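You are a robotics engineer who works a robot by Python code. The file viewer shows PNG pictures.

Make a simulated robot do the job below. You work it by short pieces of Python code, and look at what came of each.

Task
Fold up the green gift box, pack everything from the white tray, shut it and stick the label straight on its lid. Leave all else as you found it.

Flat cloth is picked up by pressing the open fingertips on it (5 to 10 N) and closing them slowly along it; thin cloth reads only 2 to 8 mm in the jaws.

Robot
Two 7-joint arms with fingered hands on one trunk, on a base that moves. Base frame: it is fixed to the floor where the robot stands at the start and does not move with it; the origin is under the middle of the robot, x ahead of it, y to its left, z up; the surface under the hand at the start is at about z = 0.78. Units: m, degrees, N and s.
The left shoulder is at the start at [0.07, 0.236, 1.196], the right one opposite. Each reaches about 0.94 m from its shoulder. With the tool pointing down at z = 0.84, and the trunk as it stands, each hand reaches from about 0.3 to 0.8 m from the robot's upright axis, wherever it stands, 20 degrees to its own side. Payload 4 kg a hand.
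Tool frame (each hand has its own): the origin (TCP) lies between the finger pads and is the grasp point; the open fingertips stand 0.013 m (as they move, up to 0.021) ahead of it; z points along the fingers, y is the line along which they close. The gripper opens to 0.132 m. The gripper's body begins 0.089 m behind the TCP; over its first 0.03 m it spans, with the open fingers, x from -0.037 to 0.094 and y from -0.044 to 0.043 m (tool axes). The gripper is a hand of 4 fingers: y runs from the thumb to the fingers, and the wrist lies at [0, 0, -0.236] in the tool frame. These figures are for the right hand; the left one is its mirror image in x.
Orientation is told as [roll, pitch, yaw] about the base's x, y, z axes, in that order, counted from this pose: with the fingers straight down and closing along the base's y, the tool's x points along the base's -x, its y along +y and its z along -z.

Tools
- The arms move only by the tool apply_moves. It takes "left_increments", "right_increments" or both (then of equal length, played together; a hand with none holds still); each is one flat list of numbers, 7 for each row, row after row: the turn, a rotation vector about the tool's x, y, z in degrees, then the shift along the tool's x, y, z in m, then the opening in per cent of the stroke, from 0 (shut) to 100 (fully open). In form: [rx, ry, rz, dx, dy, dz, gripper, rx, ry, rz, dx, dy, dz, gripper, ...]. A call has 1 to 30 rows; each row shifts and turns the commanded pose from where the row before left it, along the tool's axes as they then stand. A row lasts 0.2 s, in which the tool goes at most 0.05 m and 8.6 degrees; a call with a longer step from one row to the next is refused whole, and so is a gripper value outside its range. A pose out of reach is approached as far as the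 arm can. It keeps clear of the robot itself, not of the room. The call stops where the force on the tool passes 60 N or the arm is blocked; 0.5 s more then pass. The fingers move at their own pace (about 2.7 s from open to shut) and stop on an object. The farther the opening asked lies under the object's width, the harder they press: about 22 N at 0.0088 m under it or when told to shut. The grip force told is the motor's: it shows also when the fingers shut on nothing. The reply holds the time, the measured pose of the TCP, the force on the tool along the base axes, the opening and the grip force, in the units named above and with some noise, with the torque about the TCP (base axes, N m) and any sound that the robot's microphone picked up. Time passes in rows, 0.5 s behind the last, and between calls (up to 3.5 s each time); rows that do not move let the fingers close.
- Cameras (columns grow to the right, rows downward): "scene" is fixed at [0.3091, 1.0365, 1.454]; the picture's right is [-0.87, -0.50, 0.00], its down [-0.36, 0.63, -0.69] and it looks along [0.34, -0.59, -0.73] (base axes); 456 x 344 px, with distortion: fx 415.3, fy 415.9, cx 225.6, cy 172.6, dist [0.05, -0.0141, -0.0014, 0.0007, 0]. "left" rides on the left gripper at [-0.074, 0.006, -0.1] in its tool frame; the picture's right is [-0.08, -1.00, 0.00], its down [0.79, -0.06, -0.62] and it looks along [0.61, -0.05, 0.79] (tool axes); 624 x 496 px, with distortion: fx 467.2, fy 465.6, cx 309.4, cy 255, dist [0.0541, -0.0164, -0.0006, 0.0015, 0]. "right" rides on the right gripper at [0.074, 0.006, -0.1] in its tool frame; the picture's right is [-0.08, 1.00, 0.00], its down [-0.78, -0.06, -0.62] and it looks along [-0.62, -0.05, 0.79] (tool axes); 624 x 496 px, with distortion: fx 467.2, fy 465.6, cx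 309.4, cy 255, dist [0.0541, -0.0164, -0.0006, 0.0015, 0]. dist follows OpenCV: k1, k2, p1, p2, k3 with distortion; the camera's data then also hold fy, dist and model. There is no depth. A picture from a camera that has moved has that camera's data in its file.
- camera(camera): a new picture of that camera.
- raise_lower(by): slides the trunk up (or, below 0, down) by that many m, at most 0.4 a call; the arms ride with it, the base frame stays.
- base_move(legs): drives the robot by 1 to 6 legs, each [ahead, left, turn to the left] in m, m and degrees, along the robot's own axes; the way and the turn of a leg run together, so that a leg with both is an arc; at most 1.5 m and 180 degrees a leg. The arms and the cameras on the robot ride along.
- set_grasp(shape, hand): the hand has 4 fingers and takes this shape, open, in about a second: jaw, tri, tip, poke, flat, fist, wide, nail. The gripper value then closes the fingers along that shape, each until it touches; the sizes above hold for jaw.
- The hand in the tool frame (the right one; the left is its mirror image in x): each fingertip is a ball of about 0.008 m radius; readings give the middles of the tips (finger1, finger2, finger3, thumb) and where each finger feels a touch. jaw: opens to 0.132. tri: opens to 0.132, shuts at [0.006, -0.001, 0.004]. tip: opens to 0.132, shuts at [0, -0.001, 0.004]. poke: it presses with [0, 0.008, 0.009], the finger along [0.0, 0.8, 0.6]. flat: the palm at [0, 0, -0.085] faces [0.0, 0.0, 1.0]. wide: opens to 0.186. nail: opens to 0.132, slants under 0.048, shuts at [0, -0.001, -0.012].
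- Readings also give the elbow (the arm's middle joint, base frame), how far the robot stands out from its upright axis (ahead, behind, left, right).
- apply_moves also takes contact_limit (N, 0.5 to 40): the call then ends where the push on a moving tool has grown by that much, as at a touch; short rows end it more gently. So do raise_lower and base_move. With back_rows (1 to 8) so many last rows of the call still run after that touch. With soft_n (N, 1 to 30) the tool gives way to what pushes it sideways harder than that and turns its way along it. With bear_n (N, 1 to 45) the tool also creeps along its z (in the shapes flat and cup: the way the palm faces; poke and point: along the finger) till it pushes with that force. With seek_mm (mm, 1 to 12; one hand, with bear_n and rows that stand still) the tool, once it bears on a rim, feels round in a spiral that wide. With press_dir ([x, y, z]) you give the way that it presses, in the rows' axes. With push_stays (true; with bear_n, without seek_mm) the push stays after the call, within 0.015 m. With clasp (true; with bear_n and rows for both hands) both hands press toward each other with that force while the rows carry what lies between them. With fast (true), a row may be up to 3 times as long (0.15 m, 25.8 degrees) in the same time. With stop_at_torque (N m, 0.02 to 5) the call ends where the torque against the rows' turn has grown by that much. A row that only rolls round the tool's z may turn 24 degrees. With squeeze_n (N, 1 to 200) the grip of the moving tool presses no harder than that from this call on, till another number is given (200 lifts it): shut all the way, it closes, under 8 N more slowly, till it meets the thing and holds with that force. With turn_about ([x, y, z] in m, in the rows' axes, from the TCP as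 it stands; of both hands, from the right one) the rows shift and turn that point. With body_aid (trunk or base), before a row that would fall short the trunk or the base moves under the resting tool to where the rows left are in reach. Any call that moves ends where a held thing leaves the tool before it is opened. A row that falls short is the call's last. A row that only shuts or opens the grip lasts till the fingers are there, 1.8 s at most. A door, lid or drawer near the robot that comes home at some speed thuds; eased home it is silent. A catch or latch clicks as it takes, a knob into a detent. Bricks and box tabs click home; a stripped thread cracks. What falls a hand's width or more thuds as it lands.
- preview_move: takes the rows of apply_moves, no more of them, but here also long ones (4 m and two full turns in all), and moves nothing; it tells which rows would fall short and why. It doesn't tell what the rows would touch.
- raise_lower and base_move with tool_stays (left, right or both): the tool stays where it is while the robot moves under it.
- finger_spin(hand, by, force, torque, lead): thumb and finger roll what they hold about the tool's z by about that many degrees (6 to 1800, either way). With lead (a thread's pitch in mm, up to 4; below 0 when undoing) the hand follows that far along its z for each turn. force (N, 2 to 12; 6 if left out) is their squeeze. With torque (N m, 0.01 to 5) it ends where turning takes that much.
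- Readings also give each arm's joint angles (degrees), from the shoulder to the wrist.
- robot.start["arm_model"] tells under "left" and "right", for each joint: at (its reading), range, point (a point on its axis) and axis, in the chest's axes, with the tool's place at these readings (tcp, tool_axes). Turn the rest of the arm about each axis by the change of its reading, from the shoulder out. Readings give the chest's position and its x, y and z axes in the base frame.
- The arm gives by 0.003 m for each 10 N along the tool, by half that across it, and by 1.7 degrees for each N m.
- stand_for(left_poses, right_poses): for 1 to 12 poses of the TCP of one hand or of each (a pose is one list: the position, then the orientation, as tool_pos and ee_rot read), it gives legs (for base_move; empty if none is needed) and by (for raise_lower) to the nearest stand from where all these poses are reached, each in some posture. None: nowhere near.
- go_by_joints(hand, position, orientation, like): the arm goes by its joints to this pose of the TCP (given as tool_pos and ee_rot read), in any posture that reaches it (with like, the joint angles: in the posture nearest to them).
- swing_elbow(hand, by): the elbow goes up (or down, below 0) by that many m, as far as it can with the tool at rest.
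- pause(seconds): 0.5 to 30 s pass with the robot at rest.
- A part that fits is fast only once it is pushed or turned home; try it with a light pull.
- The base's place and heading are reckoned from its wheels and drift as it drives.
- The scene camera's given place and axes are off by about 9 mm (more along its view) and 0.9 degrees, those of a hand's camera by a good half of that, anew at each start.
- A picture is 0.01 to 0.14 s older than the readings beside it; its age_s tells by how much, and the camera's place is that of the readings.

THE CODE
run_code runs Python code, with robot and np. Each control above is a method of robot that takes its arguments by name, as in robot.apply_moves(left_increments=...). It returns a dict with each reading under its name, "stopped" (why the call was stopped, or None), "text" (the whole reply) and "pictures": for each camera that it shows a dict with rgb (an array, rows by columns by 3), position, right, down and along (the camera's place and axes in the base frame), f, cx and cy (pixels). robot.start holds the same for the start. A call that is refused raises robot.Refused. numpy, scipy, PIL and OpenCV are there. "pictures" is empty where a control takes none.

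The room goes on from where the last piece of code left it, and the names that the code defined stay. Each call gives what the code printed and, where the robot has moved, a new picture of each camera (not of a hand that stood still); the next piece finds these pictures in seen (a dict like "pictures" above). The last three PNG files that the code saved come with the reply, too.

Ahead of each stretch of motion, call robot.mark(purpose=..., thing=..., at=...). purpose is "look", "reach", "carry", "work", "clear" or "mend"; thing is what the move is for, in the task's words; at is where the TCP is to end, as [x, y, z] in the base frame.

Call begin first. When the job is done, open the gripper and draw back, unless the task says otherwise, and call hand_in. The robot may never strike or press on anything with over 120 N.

Request:
begin()

```text
The code runs in /workdir/runs/start0.
time_s: 0.0
left_tool_pos: [0.5059, 0.4376, 0.9698]
left_ee_rot: [-0.1, 0.2, 0.1]
left_force: [-1.0, 0.2, 0.3]
left_wrist_torque: [0.02, 0.01, 0.0]
left_width: 0.132
left_grasp_force: 0.2
left_shape: jaw
left_fingertips: [[-0.0226, 0.0737, 0.0049], [-0.0003, 0.0736, 0.0052], [0.0232, 0.074, 0.0052], [0.0, -0.0765, 0.0033]]
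left_joint angles: [-33.0, 132.9, 18.0, 101.4, -59.9, 29.5, -141.0]
left_elbow: [0.2261, 0.4835, 1.3824]
right_tool_pos: [0.56, -0.02, 0.962]
right_ee_rot: [-0.2, 0.1, 0.1]
right_force: [-0.4, 0.7, -0.9]
right_wrist_torque: [-0.01, -0.04, -0.03]
right_width: 0.1318
right_grasp_force: 0.1
right_shape: jaw
right_fingertips: [[0.0234, 0.0748, 0.005], [-0.0003, 0.0737, 0.0053], [-0.0222, 0.0734, 0.004], [-0.0003, -0.0753, 0.0041]]
right_joint angles: [107.5, 9.7, -102.0, 81.5, -83.7, 18.2, 71.0]
right_elbow: [0.4012, -0.2639, 1.2945]
trunk travel left (down, up): [-0.675, 0.265]
robot x, y, heading: [0.0008, -0.0004, 0.0]
stands out: [0.609, 0.288, 0.568, 0.334]
chest position: [0.0043, 0.0019, 1.1964]
chest axes: [[1.0, 0.0, -0.0038], [0.0, 1.0, -0.0015], [0.0038, 0.0015, 1.0]]
at 0 s; pictures: scene, right, left
```

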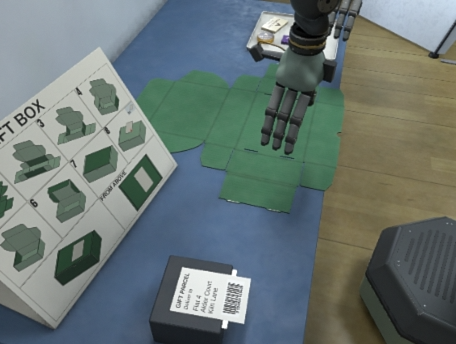

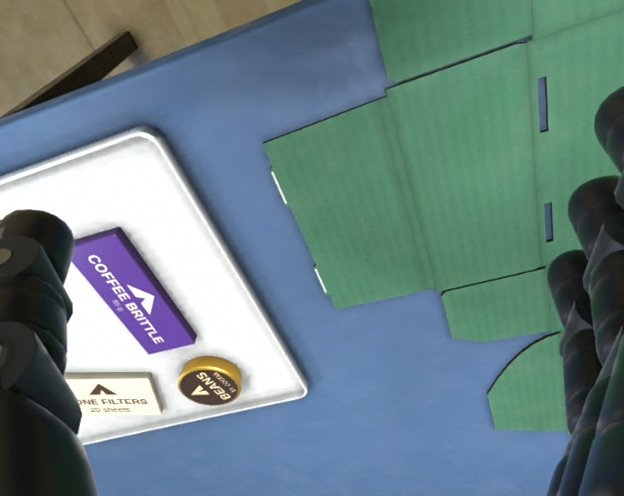

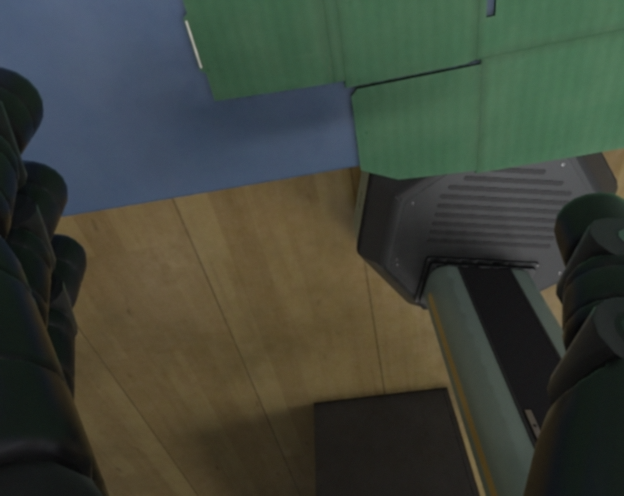

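```python
import cv2, json
from PIL import Image
S=robot.start
print(S.keys())
for k,v in S['pictures'].items():
    print(k,{a:(b if a!='rgb' else b.shape) for a,b in v.items()})
print(json.dumps(S['arm_model'],default=str))
print(S['text'])
def save(img,name,sc=1,crop=None):
    if crop: img=img[crop[1]:crop[3],crop[0]:crop[2]]
    if sc!=1: img=cv2.resize(img,None,fx=sc,fy=sc,interpolation=cv2.INTER_CUBIC)
    Image.fromarray(img).save(name)
save(S['pictures']['scene']['rgb'],'s.png',3)
save(S['pictures']['scene']['rgb'],'card.png',5,(0,40,190,335))
print([m for m in dir(robot) if not m.startswith('_')])
```

```text
dict_keys(['stopped', 'text', 'time_s', 'left_tool_pos', 'left_ee_rot', 'left_force', 'left_wrist_torque', 'left_width', 'left_grasp_force', 'left_shape', 'left_fingertips', 'left_joint angles', 'left_elbow', 'right_tool_pos', 'right_ee_rot', 'right_force', 'right_wrist_torque', 'right_width', 'right_grasp_force', 'right_shape', 'right_fingertips', 'right_joint angles', 'right_elbow', 'trunk travel left (down, up)', 'robot x, y, heading', 'stands out', 'chest position', 'chest axes', 'pictures', 'arm_model'])
scene {'position': array([0.3091, 1.0365, 1.454 ]), 'right': array([-0.8655, -0.5009,  0.    ]), 'down': array([-0.364 ,  0.6289, -0.687 ]), 'along': array([ 0.3441, -0.5946, -0.7266]), 'f': 415.3, 'cx': 225.6, 'cy': 172.6, 'fy': 415.9, 'dist': array([ 0.05  , -0.0141, -0.0014,  0.0007,  0.    ]), 'model': 'radial', 'age_s': 0.047, 'rgb': (344, 456, 3)}
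right {'position': array([ 0.4852, -0.016 ,  1.0617]), 'right': array([ 0.0777,  0.997 , -0.0016]), 'down': array([ 0.7848, -0.0602,  0.6168]), 'along': array([ 0.6149, -0.0492, -0.7871]), 'f': 467.2, 'cx': 309.4, 'cy': 255.0, 'fy': 465.6, 'dist': array([ 0.0541, -0.0164, -0.0006,  0.0015,  0.    ]), 'model': 'radial', 'age_s': 0.031, 'rgb': (496, 624, 3)}
left {'position': array([0.5789, 0.4443, 1.0698]), 'right': array([ 7.74e-02, -9.97e-01,  5.00e-04]), 'down': array([-0.7842, -0.0605,  0.6176]), 'along': array([-0.6157, -0.0482, -0.7865]), 'f': 467.2, 'cx': 309.4, 'cy': 255.0, 'fy': 465.6, 'dist': array([ 0.0541, -0.0164, -0.0006,  0.0015,  0.    ]), 'model': 'radial', 'age_s': 0.024, 'rgb': (496, 624, 3)}
{"left": {"at": [-32.99, 132.9, 18.04, 101.44, -59.9, 29.53, -141.03], "range": [[-66.0, 170.0], [-23.0, 147.0], [-147.0, 147.0], [2.0, 144.0], [-84.0, 84.0], [-115.0, 115.0], [-172.0, 172.0]], "point": [[0.0655, 0.1605, 0.0008], [0.0655, 0.2337, 0.0009], [0.1039, 0.31, 0.0606], [0.2224, 0.4813, 0.1899], [0.4723, 0.4041, 0.0846], [0.4971, 0.4343, 0.0166], [0.4975, 0.4344, -0.0384]], "axis": [[0.0, -1.0, -0.0015], [0.8408, 0.0008, -0.5413], [-0.3685, -0.7317, -0.5735], [-0.1166, 0.6484, -0.7523], [-0.5441, -0.6754, -0.4978], [-0.7774, 0.629, -0.0039], [-0.0066, -0.0019, 1.0]], "slides": [false, false, false, false, false, false, false], "tcp": [0.4987, 0.4347, -0.2198], "tool_axes": [[-1.0, 0.0001, -0.0066], [0.0001, 1.0, 0.0019], [0.0066, 0.0019, -1.0]]}, "right": {"at": [107.52, 9.72, -102.0, 81.47, -83.71, 18.24, 70.98], "range": [[-66.0, 170.0], [-23.0, 147.0], [-147.0, 147.0], [2.0, 144.0], [-84.0, 84.0], [-115.0, 115.0], [-172.0, 172.0]], "point": [[0.0655, -0.164, 0.0003], [0.0655, -0.2373, 0.0002], [0.1633, -0.2549, 0.0314], [0.3985, -0.2658, 0.0998], [0.5268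, -0.0154, 0.0817], [0.5505, -0.0233, 0.0073], [0.5508, -0.0232, -0.0477]], "axis": [[0.0, -1.0, -0.0015], [0.3046, 0.0014, -0.9525], [0.9388, -0.1693, 0.2999], [-0.2645, 0.2035, 0.9427], [0.8957, -0.3105, 0.3183], [0.3263, 0.9453, 0.0037], [0.0065, 0.0017, -1.0]], "slides": [false, false, false, false, false, false, false], "tcp": [0.552, -0.0229, -0.229], "tool_axes": [[-1.0, 0.0005, -0.0065], [0.0005, 1.0, 0.0017], [0.0065, 0.0017, -1.0]]}}
time_s: 0.0
left_tool_pos: [0.5059, 0.4376, 0.9698]
left_ee_rot: [-0.1, 0.2, 0.1]
left_force: [-1.0, 0.2, 0.3]
left_wrist_torque: [0.02, 0.01, 0.0]
left_width: 0.132
left_grasp_force: 0.2
left_shape: jaw
left_fingertips: [[-0.0226, 0.0737, 0.0049], [-0.0003, 0.0736, 0.0052], [0.0232, 0.074, 0.0052], [0.0, -0.0765, 0.0033]]
left_joint angles: [-33.0, 132.9, 18.0, 101.4, -59.9, 29.5, -141.0]
left_elbow: [0.2261, 0.4835, 1.3824]
right_tool_pos: [0.56, -0.02, 0.962]
right_ee_rot: [-0.2, 0.1, 0.1]
right_force: [-0.4, 0.7, -0.9]
right_wrist_torque: [-0.01, -0.04, -0.03]
right_width: 0.1318
right_grasp_force: 0.1
right_shape: jaw
right_fingertips: [[0.0234, 0.0748, 0.005], [-0.0003, 0.0737, 0.0053], [-0.0222, 0.0734, 0.004], [-0.0003, -0.0753, 0.0041]]
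right_joint angles: [107.5, 9.7, -102.0, 81.5, -83.7, 18.2, 71.0]
right_elbow: [0.4012, -0.2639, 1.2945]
trunk travel left (down, up): [-0.675, 0.265]
robot x, y, heading: [0.0008, -0.0004, 0.0]
stands out: [0.609, 0.288, 0.568, 0.334]
chest position: [0.0043, 0.0019, 1.1964]
chest axes: [[1.0, 0.0, -0.0038], [0.0, 1.0, -0.0015], [0.0038, 0.0015, 1.0]]
['Refused', 'start']
at 0 s; pictures: s.png, card.png
```

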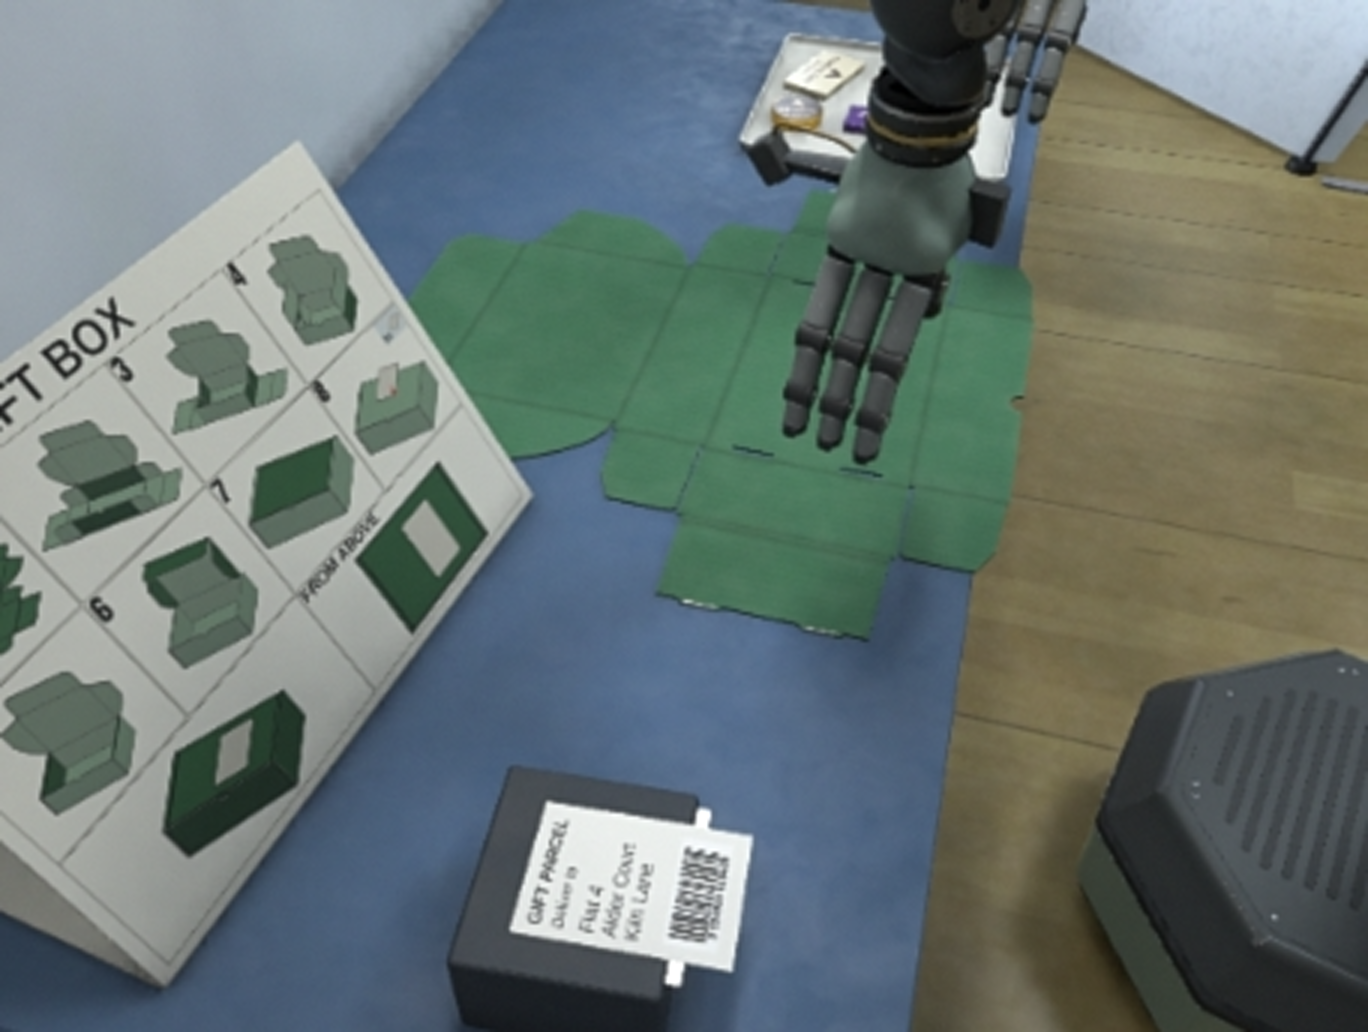

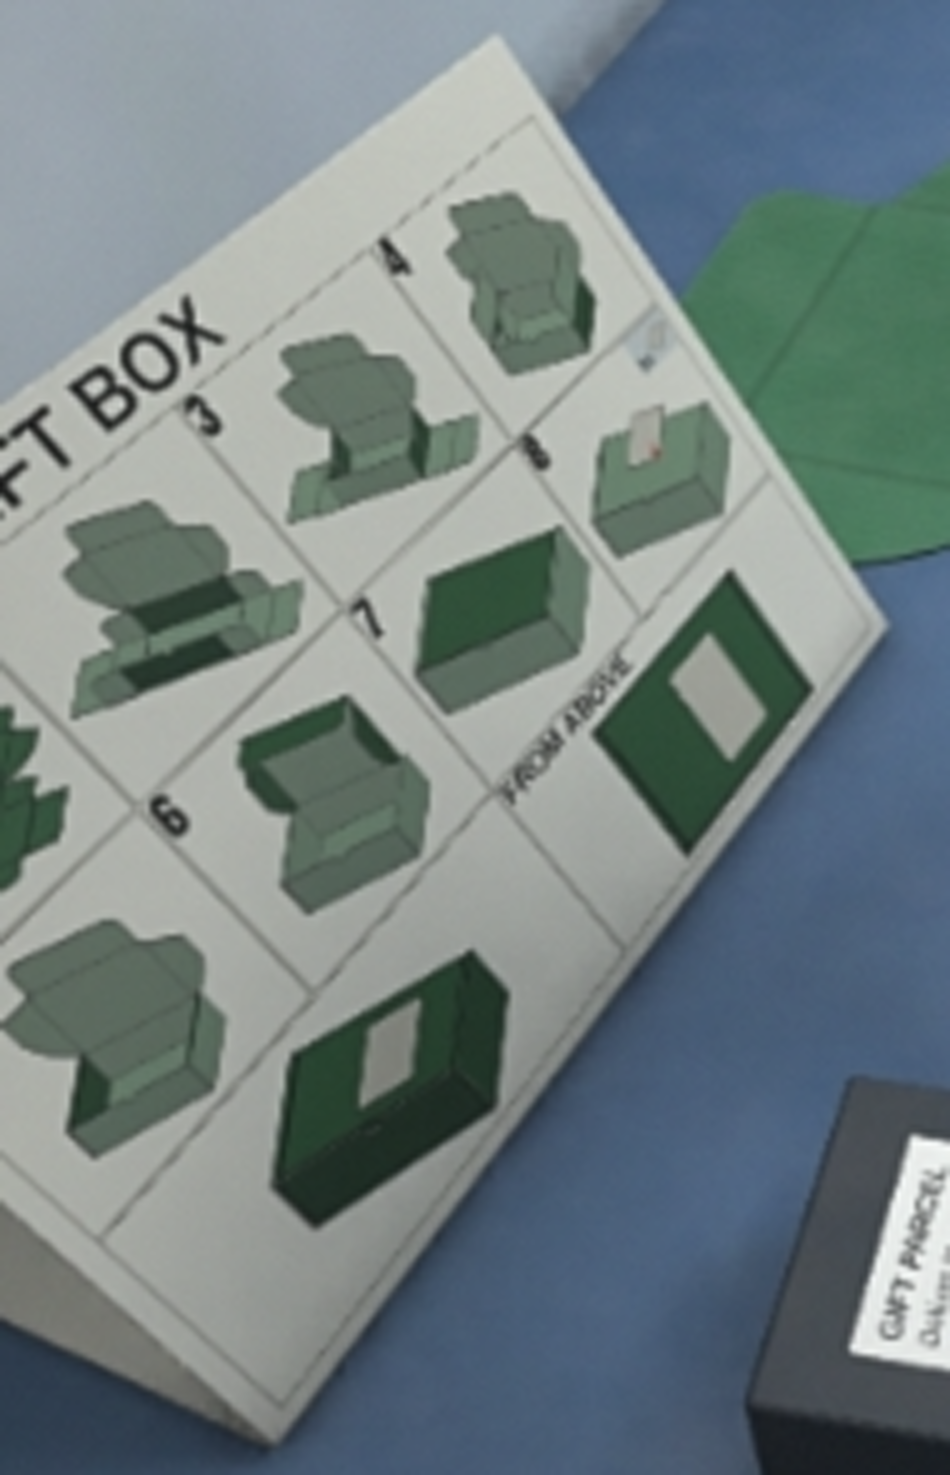

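```python
def K(c): return np.array([[c['f'],0,c['cx']],[0,c.get('fy',c['f']),c['cy']],[0,0,1]])
def Rc(c): return np.array([c['right'],c['down'],c['along']])
def proj(c,P):
    P=np.asarray(P,float); sh=P.shape[:-1]
    q=(P.reshape(-1,3)-c['position'])@Rc(c).T
    x=q[:,0]/q[:,2]; y=q[:,1]/q[:,2]
    k1,k2,p1,p2,k3=c['dist']; r2=x*x+y*y
    rad=1+k1*r2+k2*r2*r2
    xd=x*rad+2*p1*x*y+p2*(r2+2*x*x); yd=y*rad+p1*(r2+2*y*y)+2*p2*x*y
    uv=np.stack([c['f']*xd+c['cx'],c['fy']*yd+c['cy']],1)
    uv[(q[:,2]<=0.005)|(r2>2.0)]=-1e4
    return uv.reshape(sh+(2,))
def ray(c,uv):
    uv=np.asarray(uv,float).reshape(-1,1,2)
    n=cv2.undistortPoints(uv,K(c),np.asarray(c['dist'],float)).reshape(-1,2)
    d=np.c_[n,np.ones(len(n))]@Rc(c)
    return d/np.linalg.norm(d,axis=1,keepdims=True)
def onz(c,uv,z):
    d=ray(c,uv); t=(z-c['position'][2])/d[:,2]
    return c['position']+d*t[:,None]
def ortho(c,z,xr,yr,res=0.001,grid=0.05):
    xs=np.arange(xr[1],xr[0],-res); ys=np.arange(yr[1],yr[0],-res)
    X,Y=np.meshgrid(xs,ys,indexing='ij')
    uv=proj(c,np.stack([X,Y,np.full_like(X,z)],-1)).astype(np.float32)
    im=cv2.remap(c['rgb'],uv[...,0],uv[...,1],cv2.INTER_CUBIC).copy()
    if grid:
        for x in np.arange(np.ceil(xr[0]/grid)*grid,xr[1],grid):
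            r=int(round((xr[1]-x)/res)); cv2.line(im,(0,r),(12,r),(255,255,0),1); cv2.putText(im,'%.2f'%x,(14,r+4),0,0.4,(255,255,0),1)
            for y in np.arange(np.ceil(yr[0]/grid)*grid,yr[1],grid):
                cc=int(round((yr[1]-y)/res)); cv2.circle(im,(cc,r),1,(255,255,0),-1)
        for y in np.arange(np.ceil(yr[0]/grid)*grid,yr[1],grid):
            cc=int(round((yr[1]-y)/res)); cv2.putText(im,'%.2f'%y,(cc-14,12),0,0.4,(255,255,0),1)
    return im
P0=S['pictures']
save(ortho(P0['scene'],0.78,(0.3,1.05),(-0.45,0.95),0.001),'o1.png')
a=ortho(P0['right'],0.78,(0.3,1.05),(-0.45,0.95),0.001); b=ortho(P0['left'],0.78,(0.3,1.05),(-0.45,0.95),0.001)
save(np.maximum(a,b),'o2.png')
# card
src=np.array([[499,35],[887,628],[275,1445]],float)/5+[0,40]
img=P0['scene']['rgb']
# use inner grid for homography
pts=np.array([[535,115],[770,483],[105,1240],[377,253],[637,615],[186,400],[497,793],[313,996],[341,606],[517,437],[138,805]],float)
print('ok')
```

```text
ok
at 0 s; pictures: o1.png, o2.png
```

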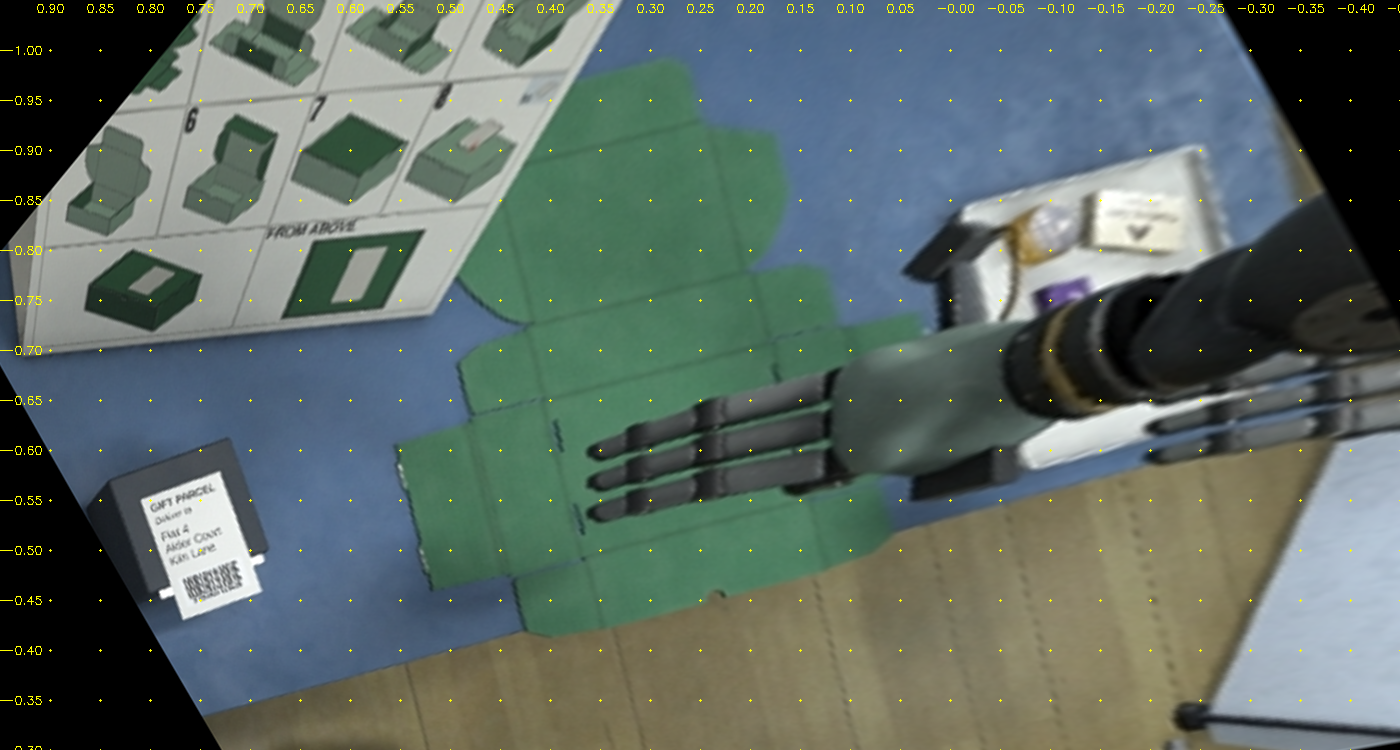

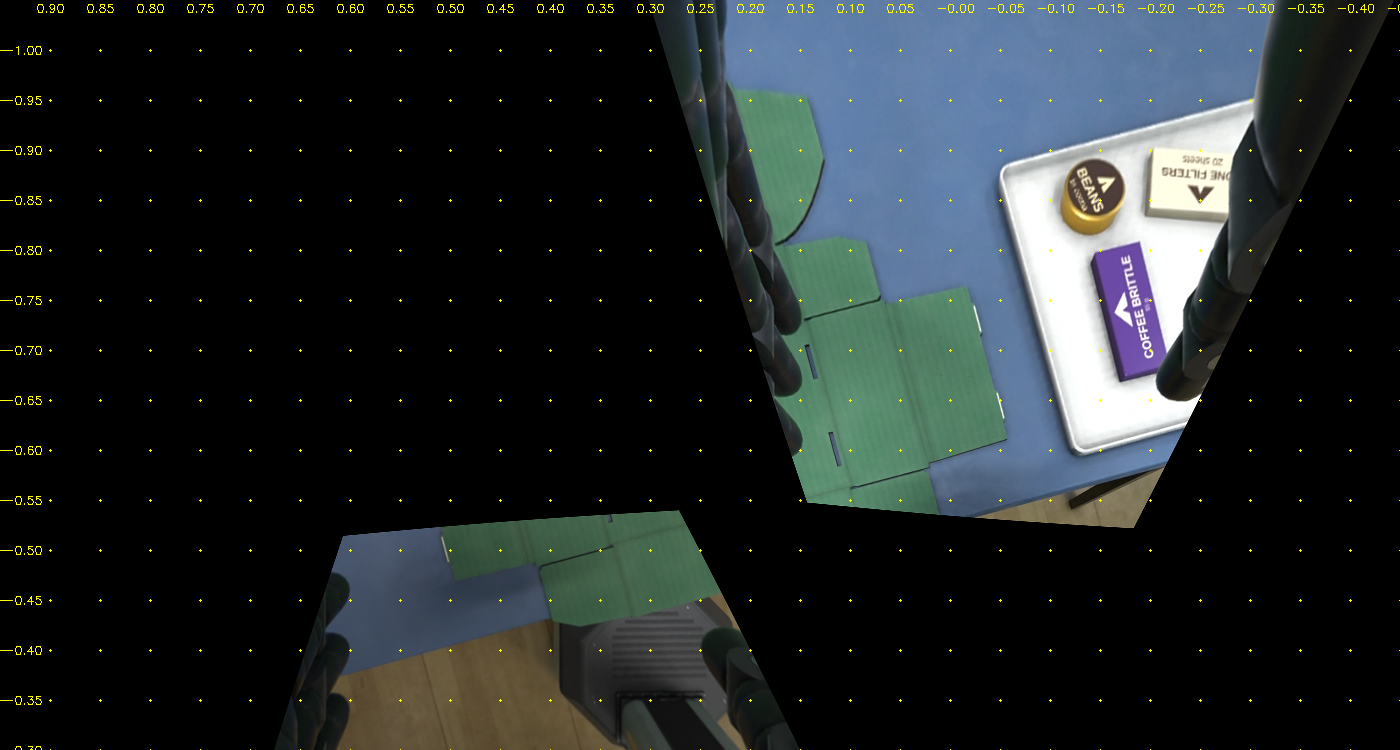

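```python
def cam(name,n=1):
    ims=[]
    for i in range(n):
        r=robot.camera(camera=name); c=r['pictures'][name]; ims.append(c['rgb'].astype(np.float32))
    c=dict(c); c['rgb']=np.clip(np.mean(ims,0),0,255).astype(np.uint8); c['flt']=np.mean(ims,0)
    return c
sc0=cam('scene',12); r0=cam('right',6); l0=cam('left',6)
# card homography: grid coordinates (col,row): col 0..4, rows 0..2
g={(4,0):(535,115),(3,0):(377,253),(2,0):(186,400),(3,1):(517,437),(2,1):(341,606),(1,1):(138,805),(4,2):(770,483),(3,2):(637,615),(2,2):(497,793),(1,2):(313,996),(0,2):(105,1240),(4,1):(655,300)}
src=np.array([np.array(v)/5+[0,40]-0.4 for v in g.values()]); dst=np.array([[60+k[0]*300,150+k[1]*330] for k in g],float)
H,_=cv2.findHomography(src,dst)
w=cv2.warpPerspective(sc0['rgb'],H,(1350,1200),flags=cv2.INTER_LANCZOS4)
bl=cv2.GaussianBlur(w,(0,0),5); w=cv2.addWeighted(w,2.0,bl,-1.0,0)
save(w,'card.png')
save(r0['rgb'],'r.png',2.2); save(l0['rgb'],'l.png',2.2)
print(robot.camera(camera='scene')['text'])
```

```text
taken
at 0 s; pictures: card.png, r.png, l.png
```

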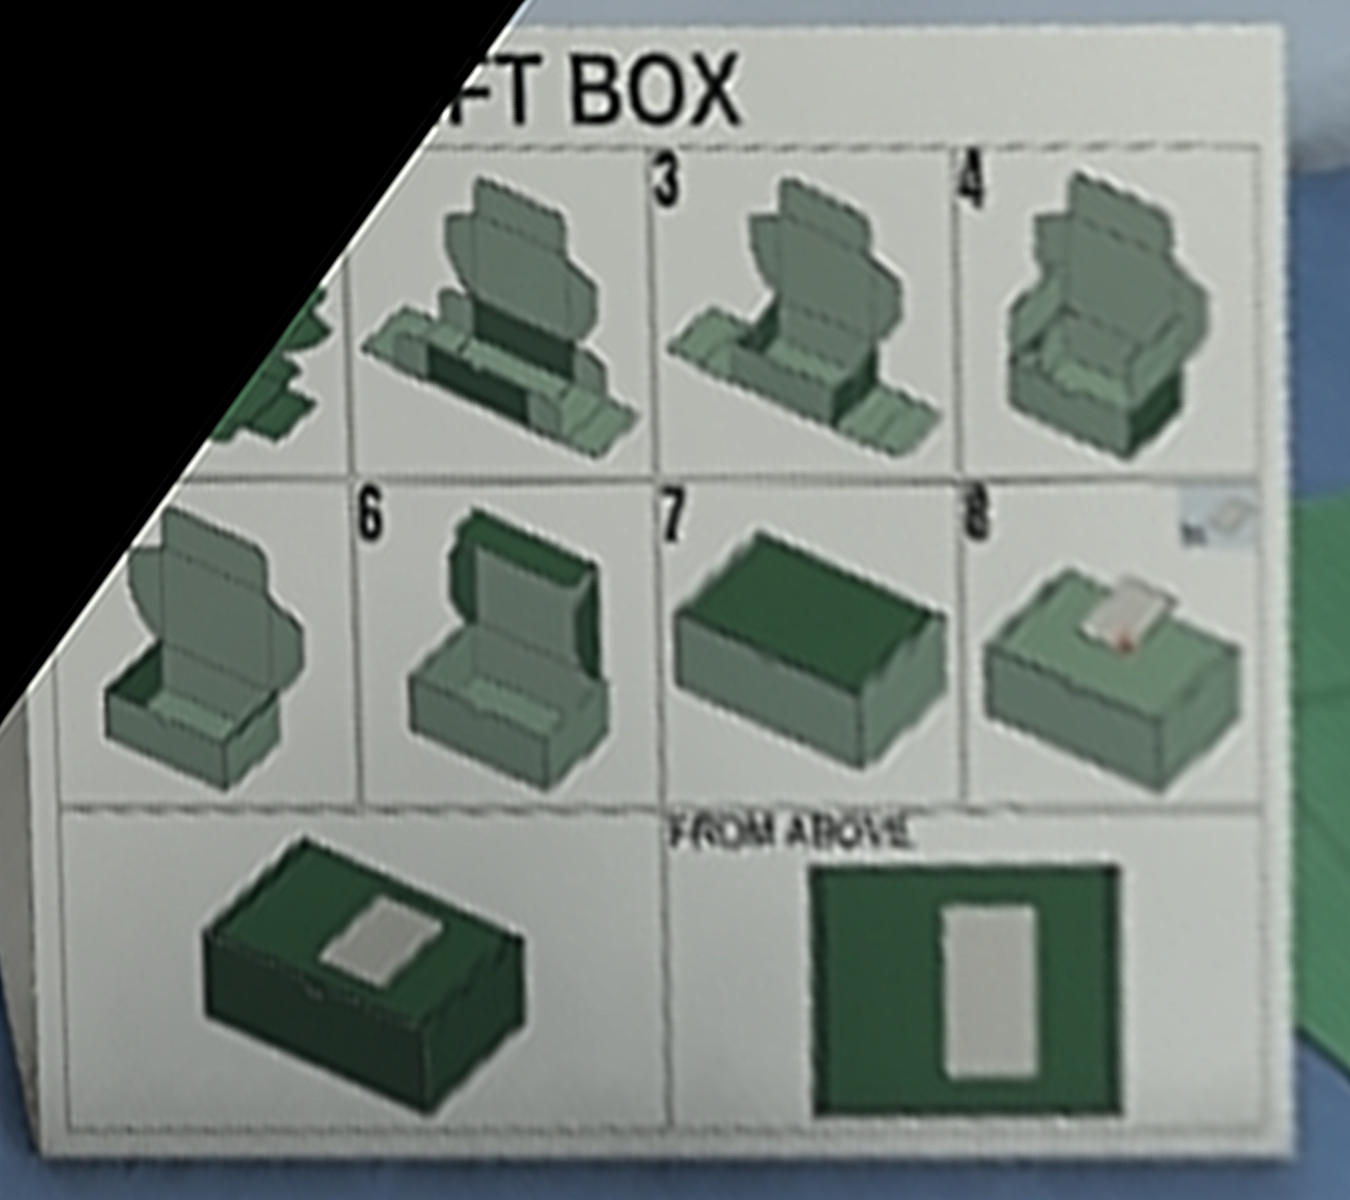

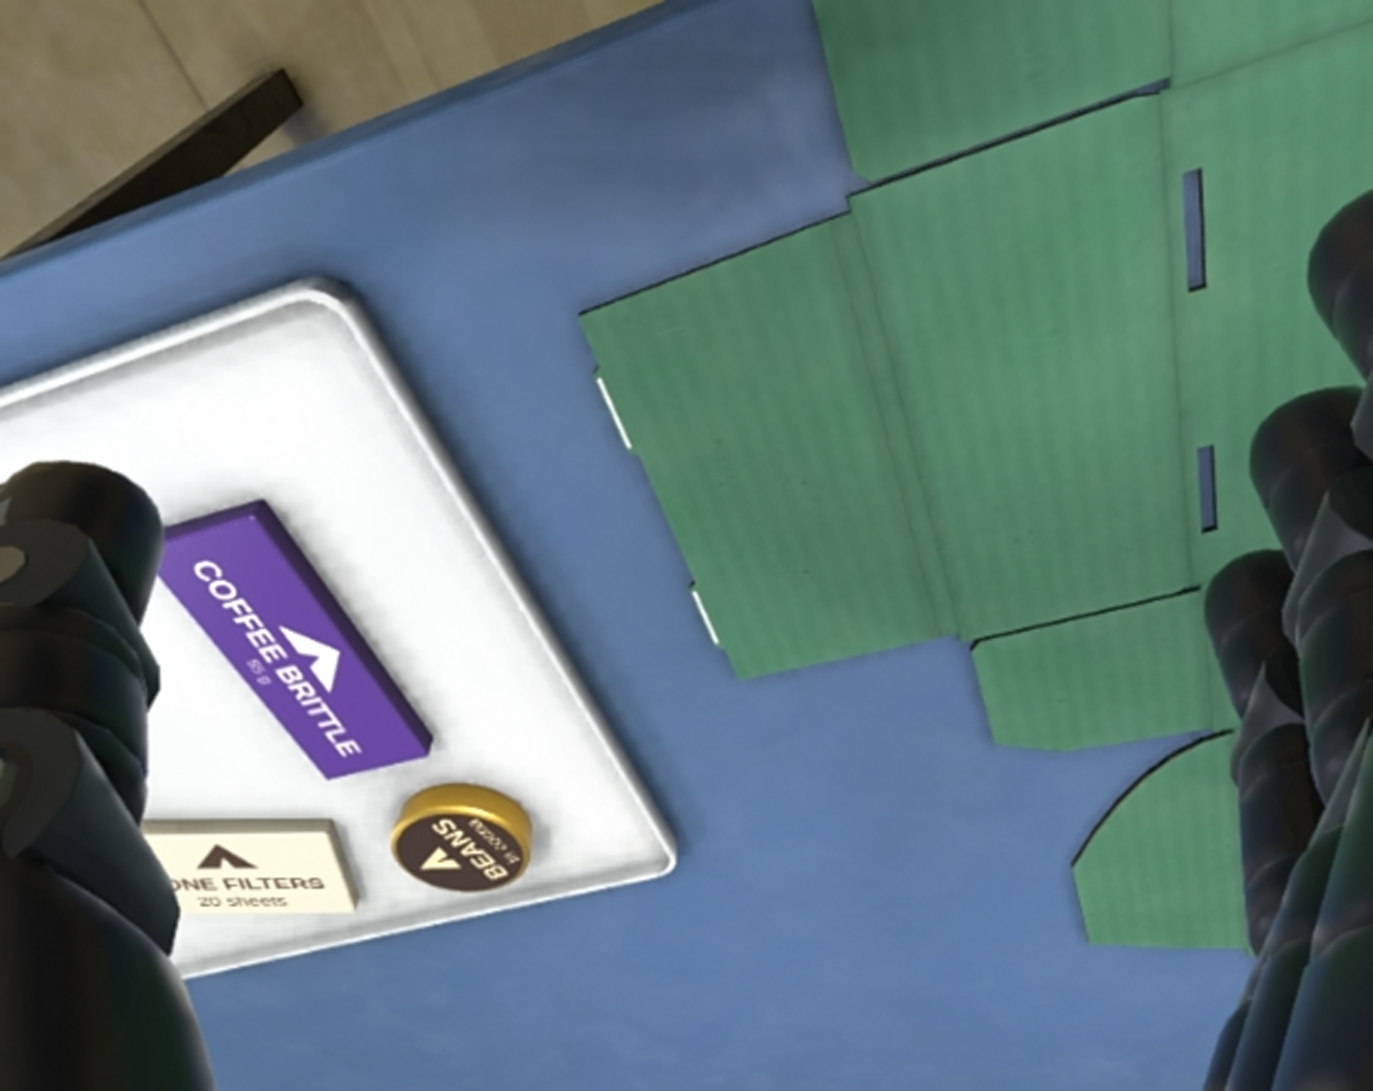

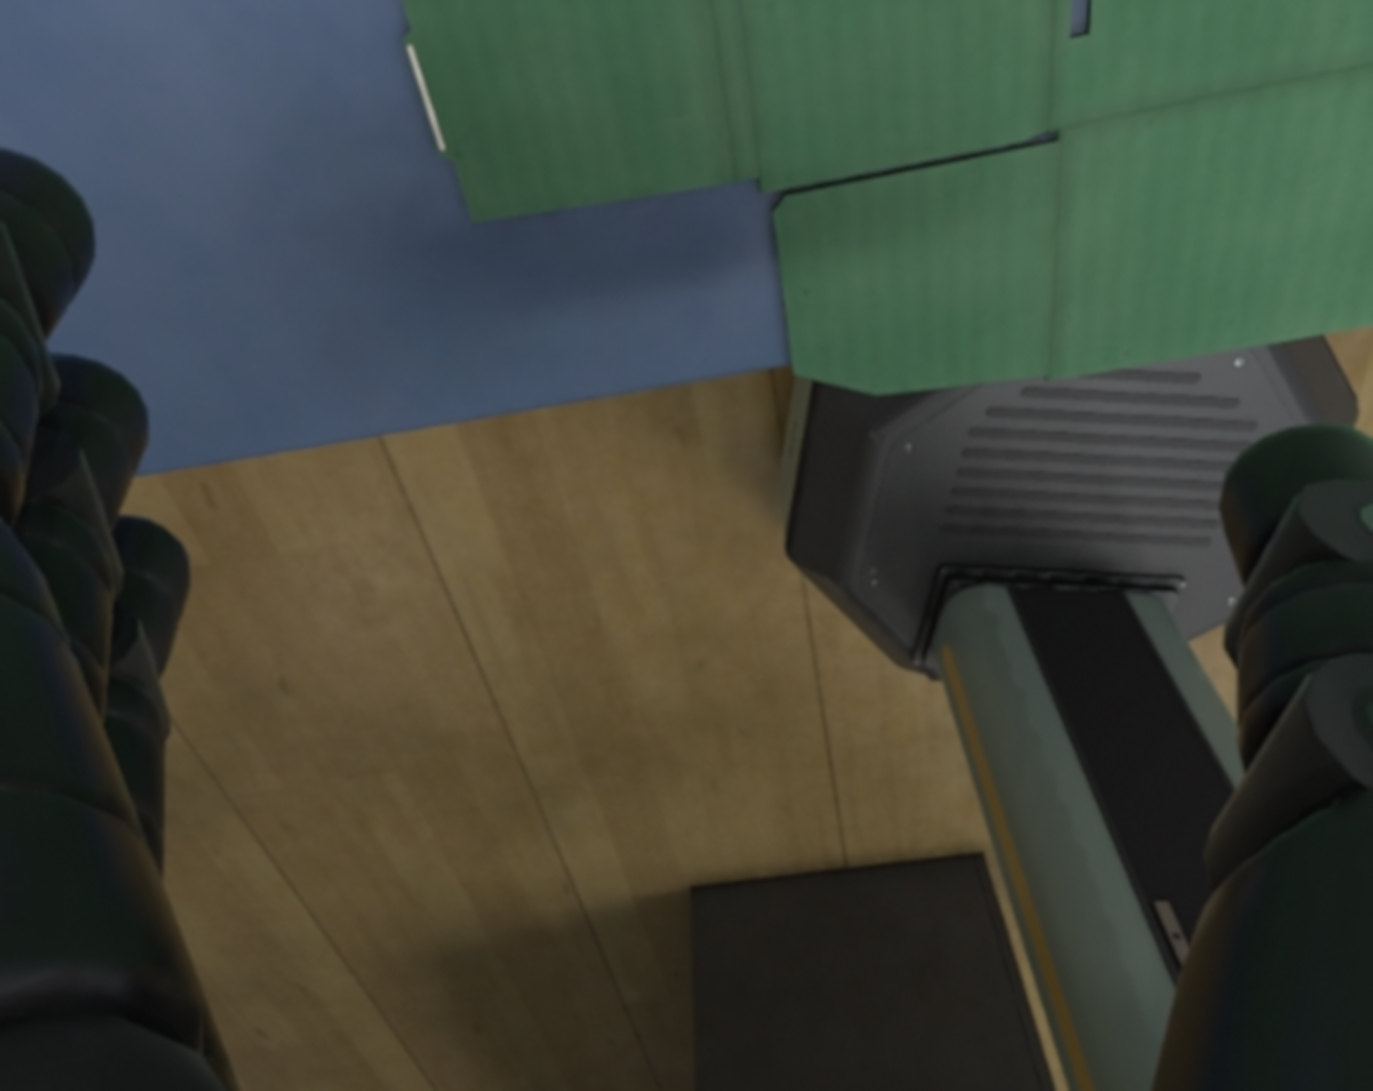

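```python
import time
from scipy.spatial.transform import Rotation as Rot
from scipy.optimize import least_squares
def px(p,s,crop=(0,0)): return (np.array(p,float)+0.5)/s-0.5+np.array(crop)
R_={'slotF_a':(1184,171),'slotF_b':(1201,168),'slotF_c':(1206,288),'slotF_d':(1189,292),'slotB_a':(1198,447),'slotB_b':(1214,445),'slotB_c':(1217,529),'slotB_d':(1201,532),
'hingeF':(1162,95),'outF':(848,197),'inF':(581,315),'inB':(738,680),'outB':(960,640),'hingeB':(1196,590),'bear1':(972,650),'bear2':(996,744),'bear3':(1064,751),'bear4':(1210,733),'lf0':(1232,732),'lf1':(1073,864),'lf2':(1089,941),'lf3':(1248,950),'fear1':(855,172),'fearh':(1169,78),'cr1':(843,214),'cr2':(942,636),'tab1':(598,378),'tab2':(629,449),'tab3':(693,592),'tab4':(717,644)}
L_={'slotF_a':(1071,38),'slotF_b':(1090,35),'hingeF':(1056,133),'outF':(761,192),'inF':(473,221),'fear1':(772,210),'fear2':(795,375),'fear3':(876,396),'fear4':(1049,378),'tab1':(442,151),'tab2':(408,45),'edge1':(140,475),'edge2':(785,367)}
th=np.radians(14); c0=np.array([0.612,0.235])
def tob(P,c0=c0,th=th):
    d=np.asarray(P)[...,:2]-c0
    return np.stack([d[...,0]*np.cos(th)+d[...,1]*np.sin(th),-d[...,0]*np.sin(th)+d[...,1]*np.cos(th)],-1)
for nm,c,D in (('R',r0,R_),('L',l0,L_)):
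    for k,v in D.items():
        P=onz(c,px(v,2.2),0.782)[0]; print(nm,k,P[:2].round(4),tob(P).round(4))
save(sc0['rgb'],'s.png',6,(125,55,355,225))
save(sc0['rgb'],'s2.png',8,(135,240,270,344))
```

```text
R slotF_a [0.5837 0.1079] [-0.0582 -0.1165]
R slotF_b [0.5834 0.112 ] [-0.0575 -0.1124]
R slotF_c [0.6171 0.1214] [-0.0225 -0.1115]
R slotF_d [0.6179 0.117 ] [-0.0228 -0.116 ]
R slotB_a [0.6705 0.1314] [ 0.0317 -0.1146]
R slotB_b [0.6701 0.1361] [ 0.0325 -0.11  ]
R slotB_c [0.7036 0.1449] [ 0.0671 -0.1096]
R slotB_d [0.7045 0.14  ] [ 0.0667 -0.1145]
R hingeF [0.5643 0.0981] [-0.0794 -0.1213]
R outF [0.5828 0.0208] [-0.0802 -0.2008]
R inF [ 0.6106 -0.0554] [-0.0716 -0.2815]
R inB [ 0.7625 -0.0165] [ 0.0852 -0.2804]
R outB [0.748  0.0653] [ 0.0909 -0.1976]
R hingeB [0.73   0.1441] [ 0.0925 -0.1167]
R bear1 [0.7533 0.0701] [ 0.0972 -0.1942]
R bear2 [0.8056 0.0842] [ 0.1514 -0.1932]
R bear3 [0.8116 0.1114] [ 0.1638 -0.1682]
R bear4 [0.8047 0.1656] [ 0.1702 -0.1139]
R lf0 [0.8046 0.1738] [ 0.1721 -0.106 ]
R lf1 [0.8871 0.1259] [ 0.2405 -0.1724]
R lf2 [0.9485 0.1422] [ 0.3041 -0.1715]
R lf3 [0.9599 0.2173] [ 0.3332 -0.1014]
R fear1 [0.5764 0.0224] [-0.086  -0.1976]
R fearh [0.5605 0.099 ] [-0.0829 -0.1195]
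R cr1 [0.5872 0.0196] [-0.0762 -0.203 ]
R cr2 [0.7455 0.0586] [ 0.0868 -0.2034]
R tab1 [ 0.6312 -0.0531] [-0.0511 -0.2842]
R tab2 [ 0.6569 -0.0465] [-0.0245 -0.284 ]
R tab3 [ 0.7177 -0.0304] [ 0.0384 -0.2831]
R tab4 [ 0.7433 -0.0234] [ 0.0649 -0.2825]
L slotF_a [0.5279 0.3424] [-0.0556  0.1246]
L slotF_b [0.5288 0.3379] [-0.0558  0.12  ]
L hingeF [0.5055 0.339 ] [-0.0781  0.1267]
L outF [0.4849 0.4149] [-0.0798  0.2053]
L inF [0.4706 0.4944] [-0.0744  0.2859]
L fear1 [0.4802 0.4112] [-0.0852  0.2028]
L fear2 [0.4301 0.3972] [-0.1373  0.2014]
L fear3 [0.4246 0.3707] [-0.149  0.177]
L fear4 [0.4346 0.3188] [-0.1518  0.1242]
L tab1 [0.4889 0.5017] [-0.0549  0.2886]
L tab2 [0.514  0.5084] [-0.029  0.289]
L edge1 [0.3761 0.6077] [-0.1387  0.4187]
L edge2 [0.4325 0.4007] [-0.134   0.2042]
at 0 s; pictures: s.png, s2.png
```

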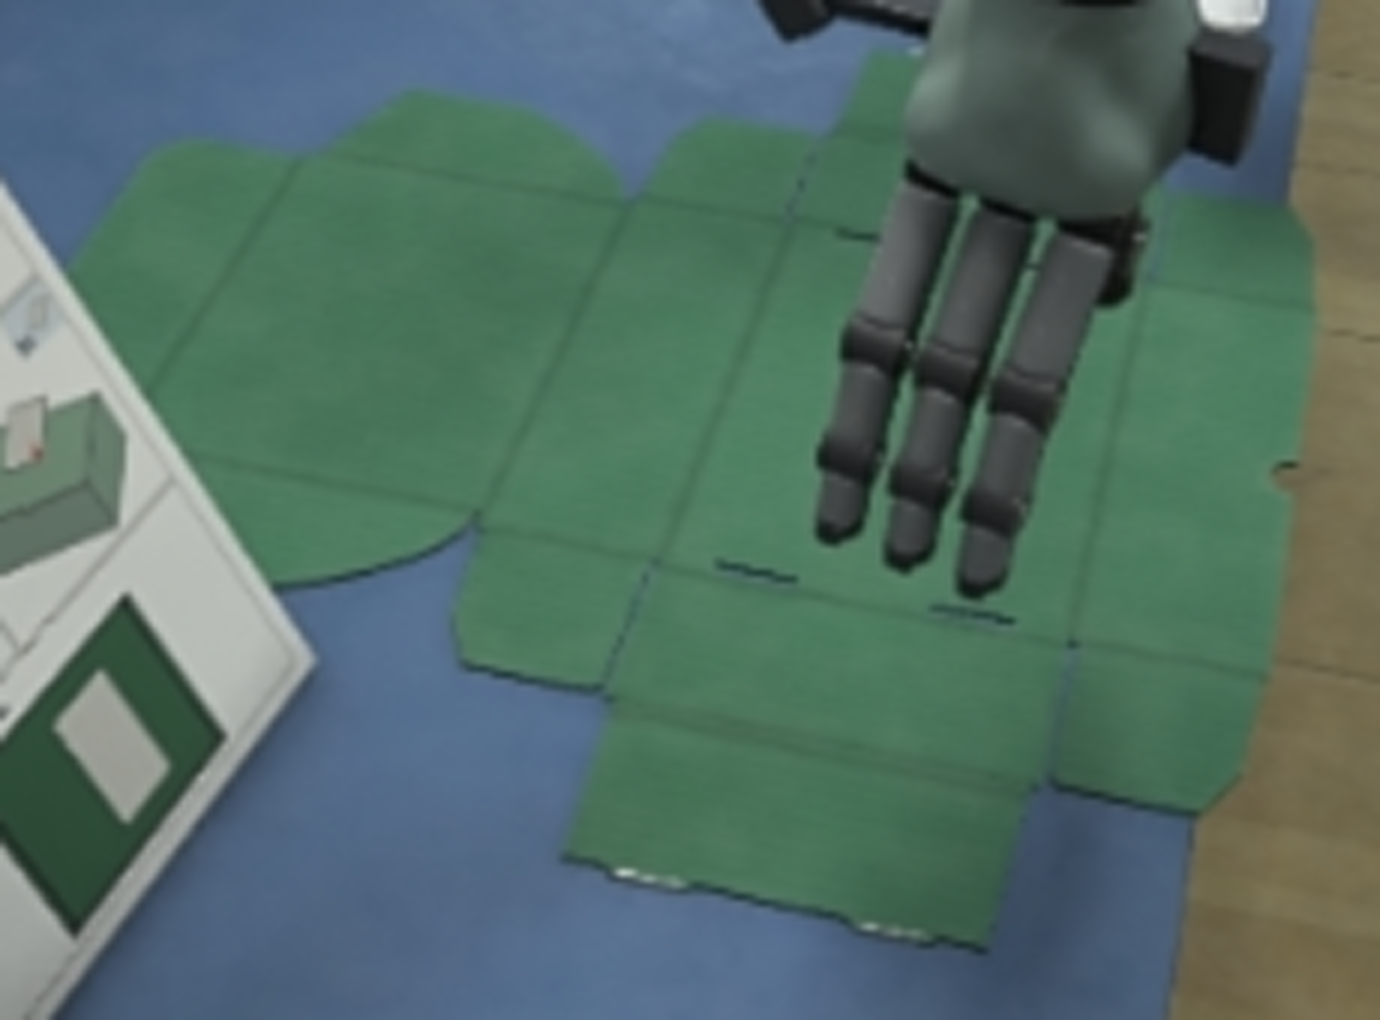

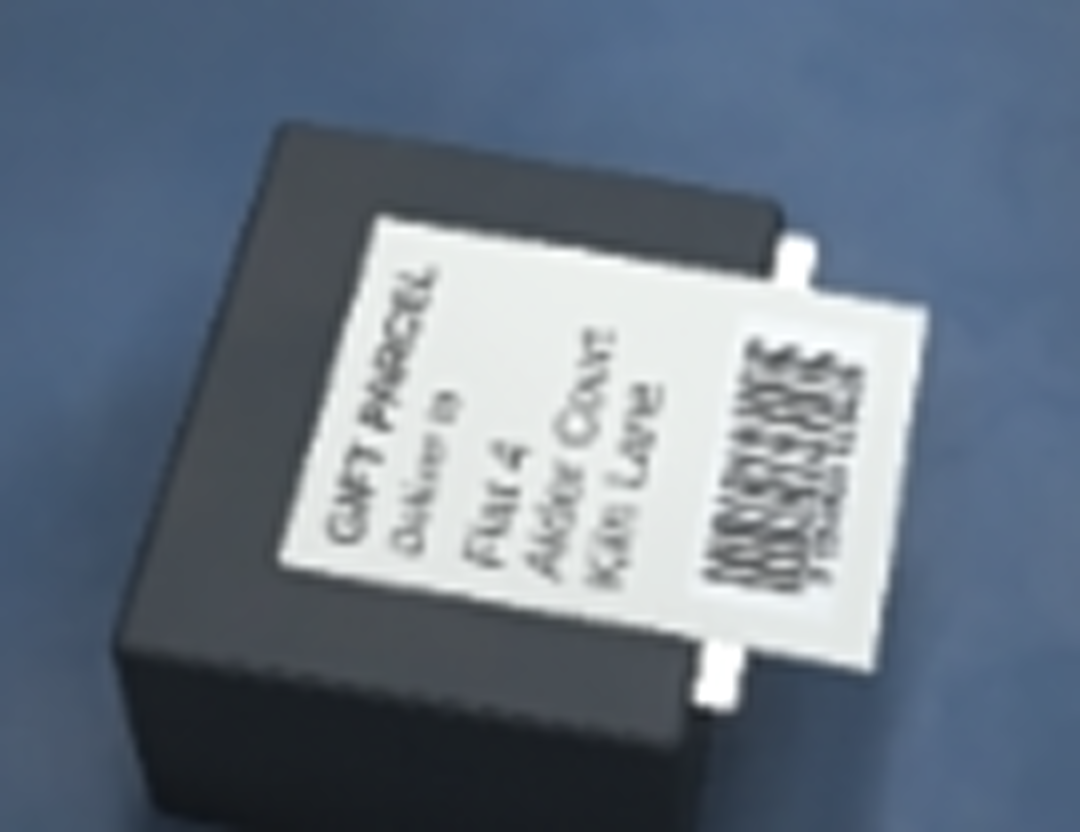

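```python
# observations: (cam, pointname, sx, sy, pixel)
obs=[]
def ad(cn,nm,sx,sy,p,s,crop=(0,0),w=1): obs.append((cn,nm,sx,sy,px(p,s,crop),w))
for nm,sx,k in [('slotOO',-1,'slotF_a'),('slotOI',-1,'slotF_b'),('slotII',-1,'slotF_c'),('slotIO',-1,'slotF_d'),('slotIO',1,'slotB_a'),('slotII',1,'slotB_b'),('slotOI',1,'slotB_c'),('slotOO',1,'slotB_d'),
 ('hinge',-1,'hingeF'),('hinge',1,'hingeB'),('out',-1,'outF'),('out',1,'outB'),('in',-1,'inF'),('in',1,'inB'),('ear1',1,'bear1'),('ear1',-1,'fear1'),('ear2',1,'bear2'),('ear3',1,'bear3'),('ear4',1,'bear4'),('lf0',1,'lf0'),('lf1',1,'lf1'),('lf2',1,'lf2'),('tabO',-1,'tab1'),('tabI',-1,'tab2'),('tabI',1,'tab3'),('tabO',1,'tab4')]:
    ad('r',nm,sx,-1,R_[k],2.2)
for nm,k in [('slotOO','slotF_a'),('slotOI','slotF_b'),('hinge','hingeF'),('out','outF'),('in','inF'),('ear1','fear1'),('ear2','fear2'),('ear3','fear3'),('ear4','fear4'),('tabO','tab1'),('tabI','tab2')]:
    ad('l',nm,-1,1,L_[k],2.2)
for nm,sx,sy,p in [('in',1,1,(563,855)),('in',-1,1,(988,946)),('out',1,1,(609,695)),('out',-1,1,(1038,790)),('hinge',1,1,(657,564)),('hinge',-1,1,(1071,645)),('ear2',-1,1,(1202,810)),('ear3',-1,1,(1243,772)),('ear4',-1,1,(1269,679)),('ear1',-1,1,(1052,776)),
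 ('ear2',1,1,(463,659)),('ear3',1,1,(453,617)),('ear4',1,1,(480,526)),('ear4',1,-1,(633,199)),('hinge',1,-1,(793,220)),('ear2',1,-1,(708,119)),('in',1,-1,(872,50)),('lf2',1,-1,(411,90)),('lf1',1,-1,(526,105)),('lidc',1,-1,(298,157)),('tuck',1,-1,(150,158)),('tuck2',1,-1,(190,139)),('ear4',-1,-1,(1314,308)),('ear2',-1,-1,(1292,206)),('ear3',-1,-1,(1314,243))]:
    ad('s',nm,sx,sy,p,6,(125,55),1.5)
names=sorted({o[1] for o in obs})
cams0={'r':r0,'l':l0,'s':sc0}
def corr(c,d):
    c=dict(c); Rm=Rot.from_rotvec(d[3:6]).as_matrix()
    c['position']=c['position']+d[:3]
    for k in ('right','down','along'): c[k]=Rm@c[k]
    return c
def b2w(p,pose):
    p=np.asarray(p,float); c,s=np.cos(pose[3]),np.sin(pose[3])
    return np.stack([pose[0]+c*p[...,0]-s*p[...,1],pose[1]+s*p[...,0]+c*p[...,1],pose[2]+p[...,2]],-1)
init={}
for o in obs:
    if o[1] not in init: init[o[1]]=np.abs(tob(onz(cams0[o[0]],o[4],0.782)[0]))
def unpack(x):
    return x[:4],{k:x[4+6*i:10+6*i] for i,k in enumerate('rls')},{n:x[22+2*i:24+2*i] for i,n in enumerate(names)}
def res(x):
    pose,dc,pt=unpack(x); cs={k:corr(cams0[k],dc[k]) for k in dc}; r=[]
    for cn,nm,sx,sy,uv,w in obs:
        r+=list((proj(cs[cn],b2w([sx*pt[nm][0],sy*pt[nm][1],0],pose))-uv)*w)
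    for k,sp,sr in (('r',.003,.006),('l',.003,.006),('s',.006,.01)): r+=list(dc[k][:3]/sp)+list(dc[k][3:]/sr)
    r.append((pose[2]-0.782)/0.01)
    return np.array(r)
x0=np.r_[0.615,0.24,0.782,th,np.zeros(18),np.concatenate([init[n] for n in names])]
sol=least_squares(res,x0,loss='soft_l1',x_scale=0.01)
pose,dc,pt=unpack(sol.x); print(pose,np.degrees(pose[3])); 
for k in dc: print(k,dc[k][:3].round(4),np.degrees(dc[k][3:]).round(2))
for n in names: print(n,pt[n].round(4))
rr=res(sol.x); print(np.sqrt(np.mean(rr**2)))
for i,o in enumerate(obs):
    if np.hypot(*rr[2*i:2*i+2])>1.8: print(o[:4],rr[2*i:2*i+2].round(1))
```

```text
[0.61245652 0.23730259 0.78111645 0.25911492] 14.846191548579617
r [ 0.0031  0.0012 -0.0028] [-0.48  0.41 -0.1 ]
l [-0.0032 -0.0018  0.0013] [-0.2   0.27 -0.15]
s [0.0002 0.002  0.0051] [-1.23  0.    0.19]
ear1 [0.0896 0.2002]
ear2 [0.1422 0.1998]
ear3 [0.1544 0.1756]
ear4 [0.1591 0.1223]
hinge [0.0833 0.1244]
in [0.077 0.284]
lf0 [0.1631 0.1147]
lf1 [0.2295 0.1811]
lf2 [0.2902 0.1811]
lidc [0.3239 0.1093]
out [0.0839 0.2031]
slotII [0.0268 0.1163]
slotIO [0.0267 0.1206]
slotOI [0.0611 0.1165]
slotOO [0.0612 0.1208]
tabI [0.031  0.2865]
tabO [0.0571 0.2864]
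tuck [0.3916 0.0881]
tuck2 [0.3794 0.1089]
0.603300705850735
('r', 'hinge', -1, -1) [ 0.8 -1.7]
('r', 'hinge', 1, -1) [-1.2 -2.2]
('s', 'ear1', -1, 1) [1.6 1.8]
at 0 s; pictures: none, as the robot has not moved
```

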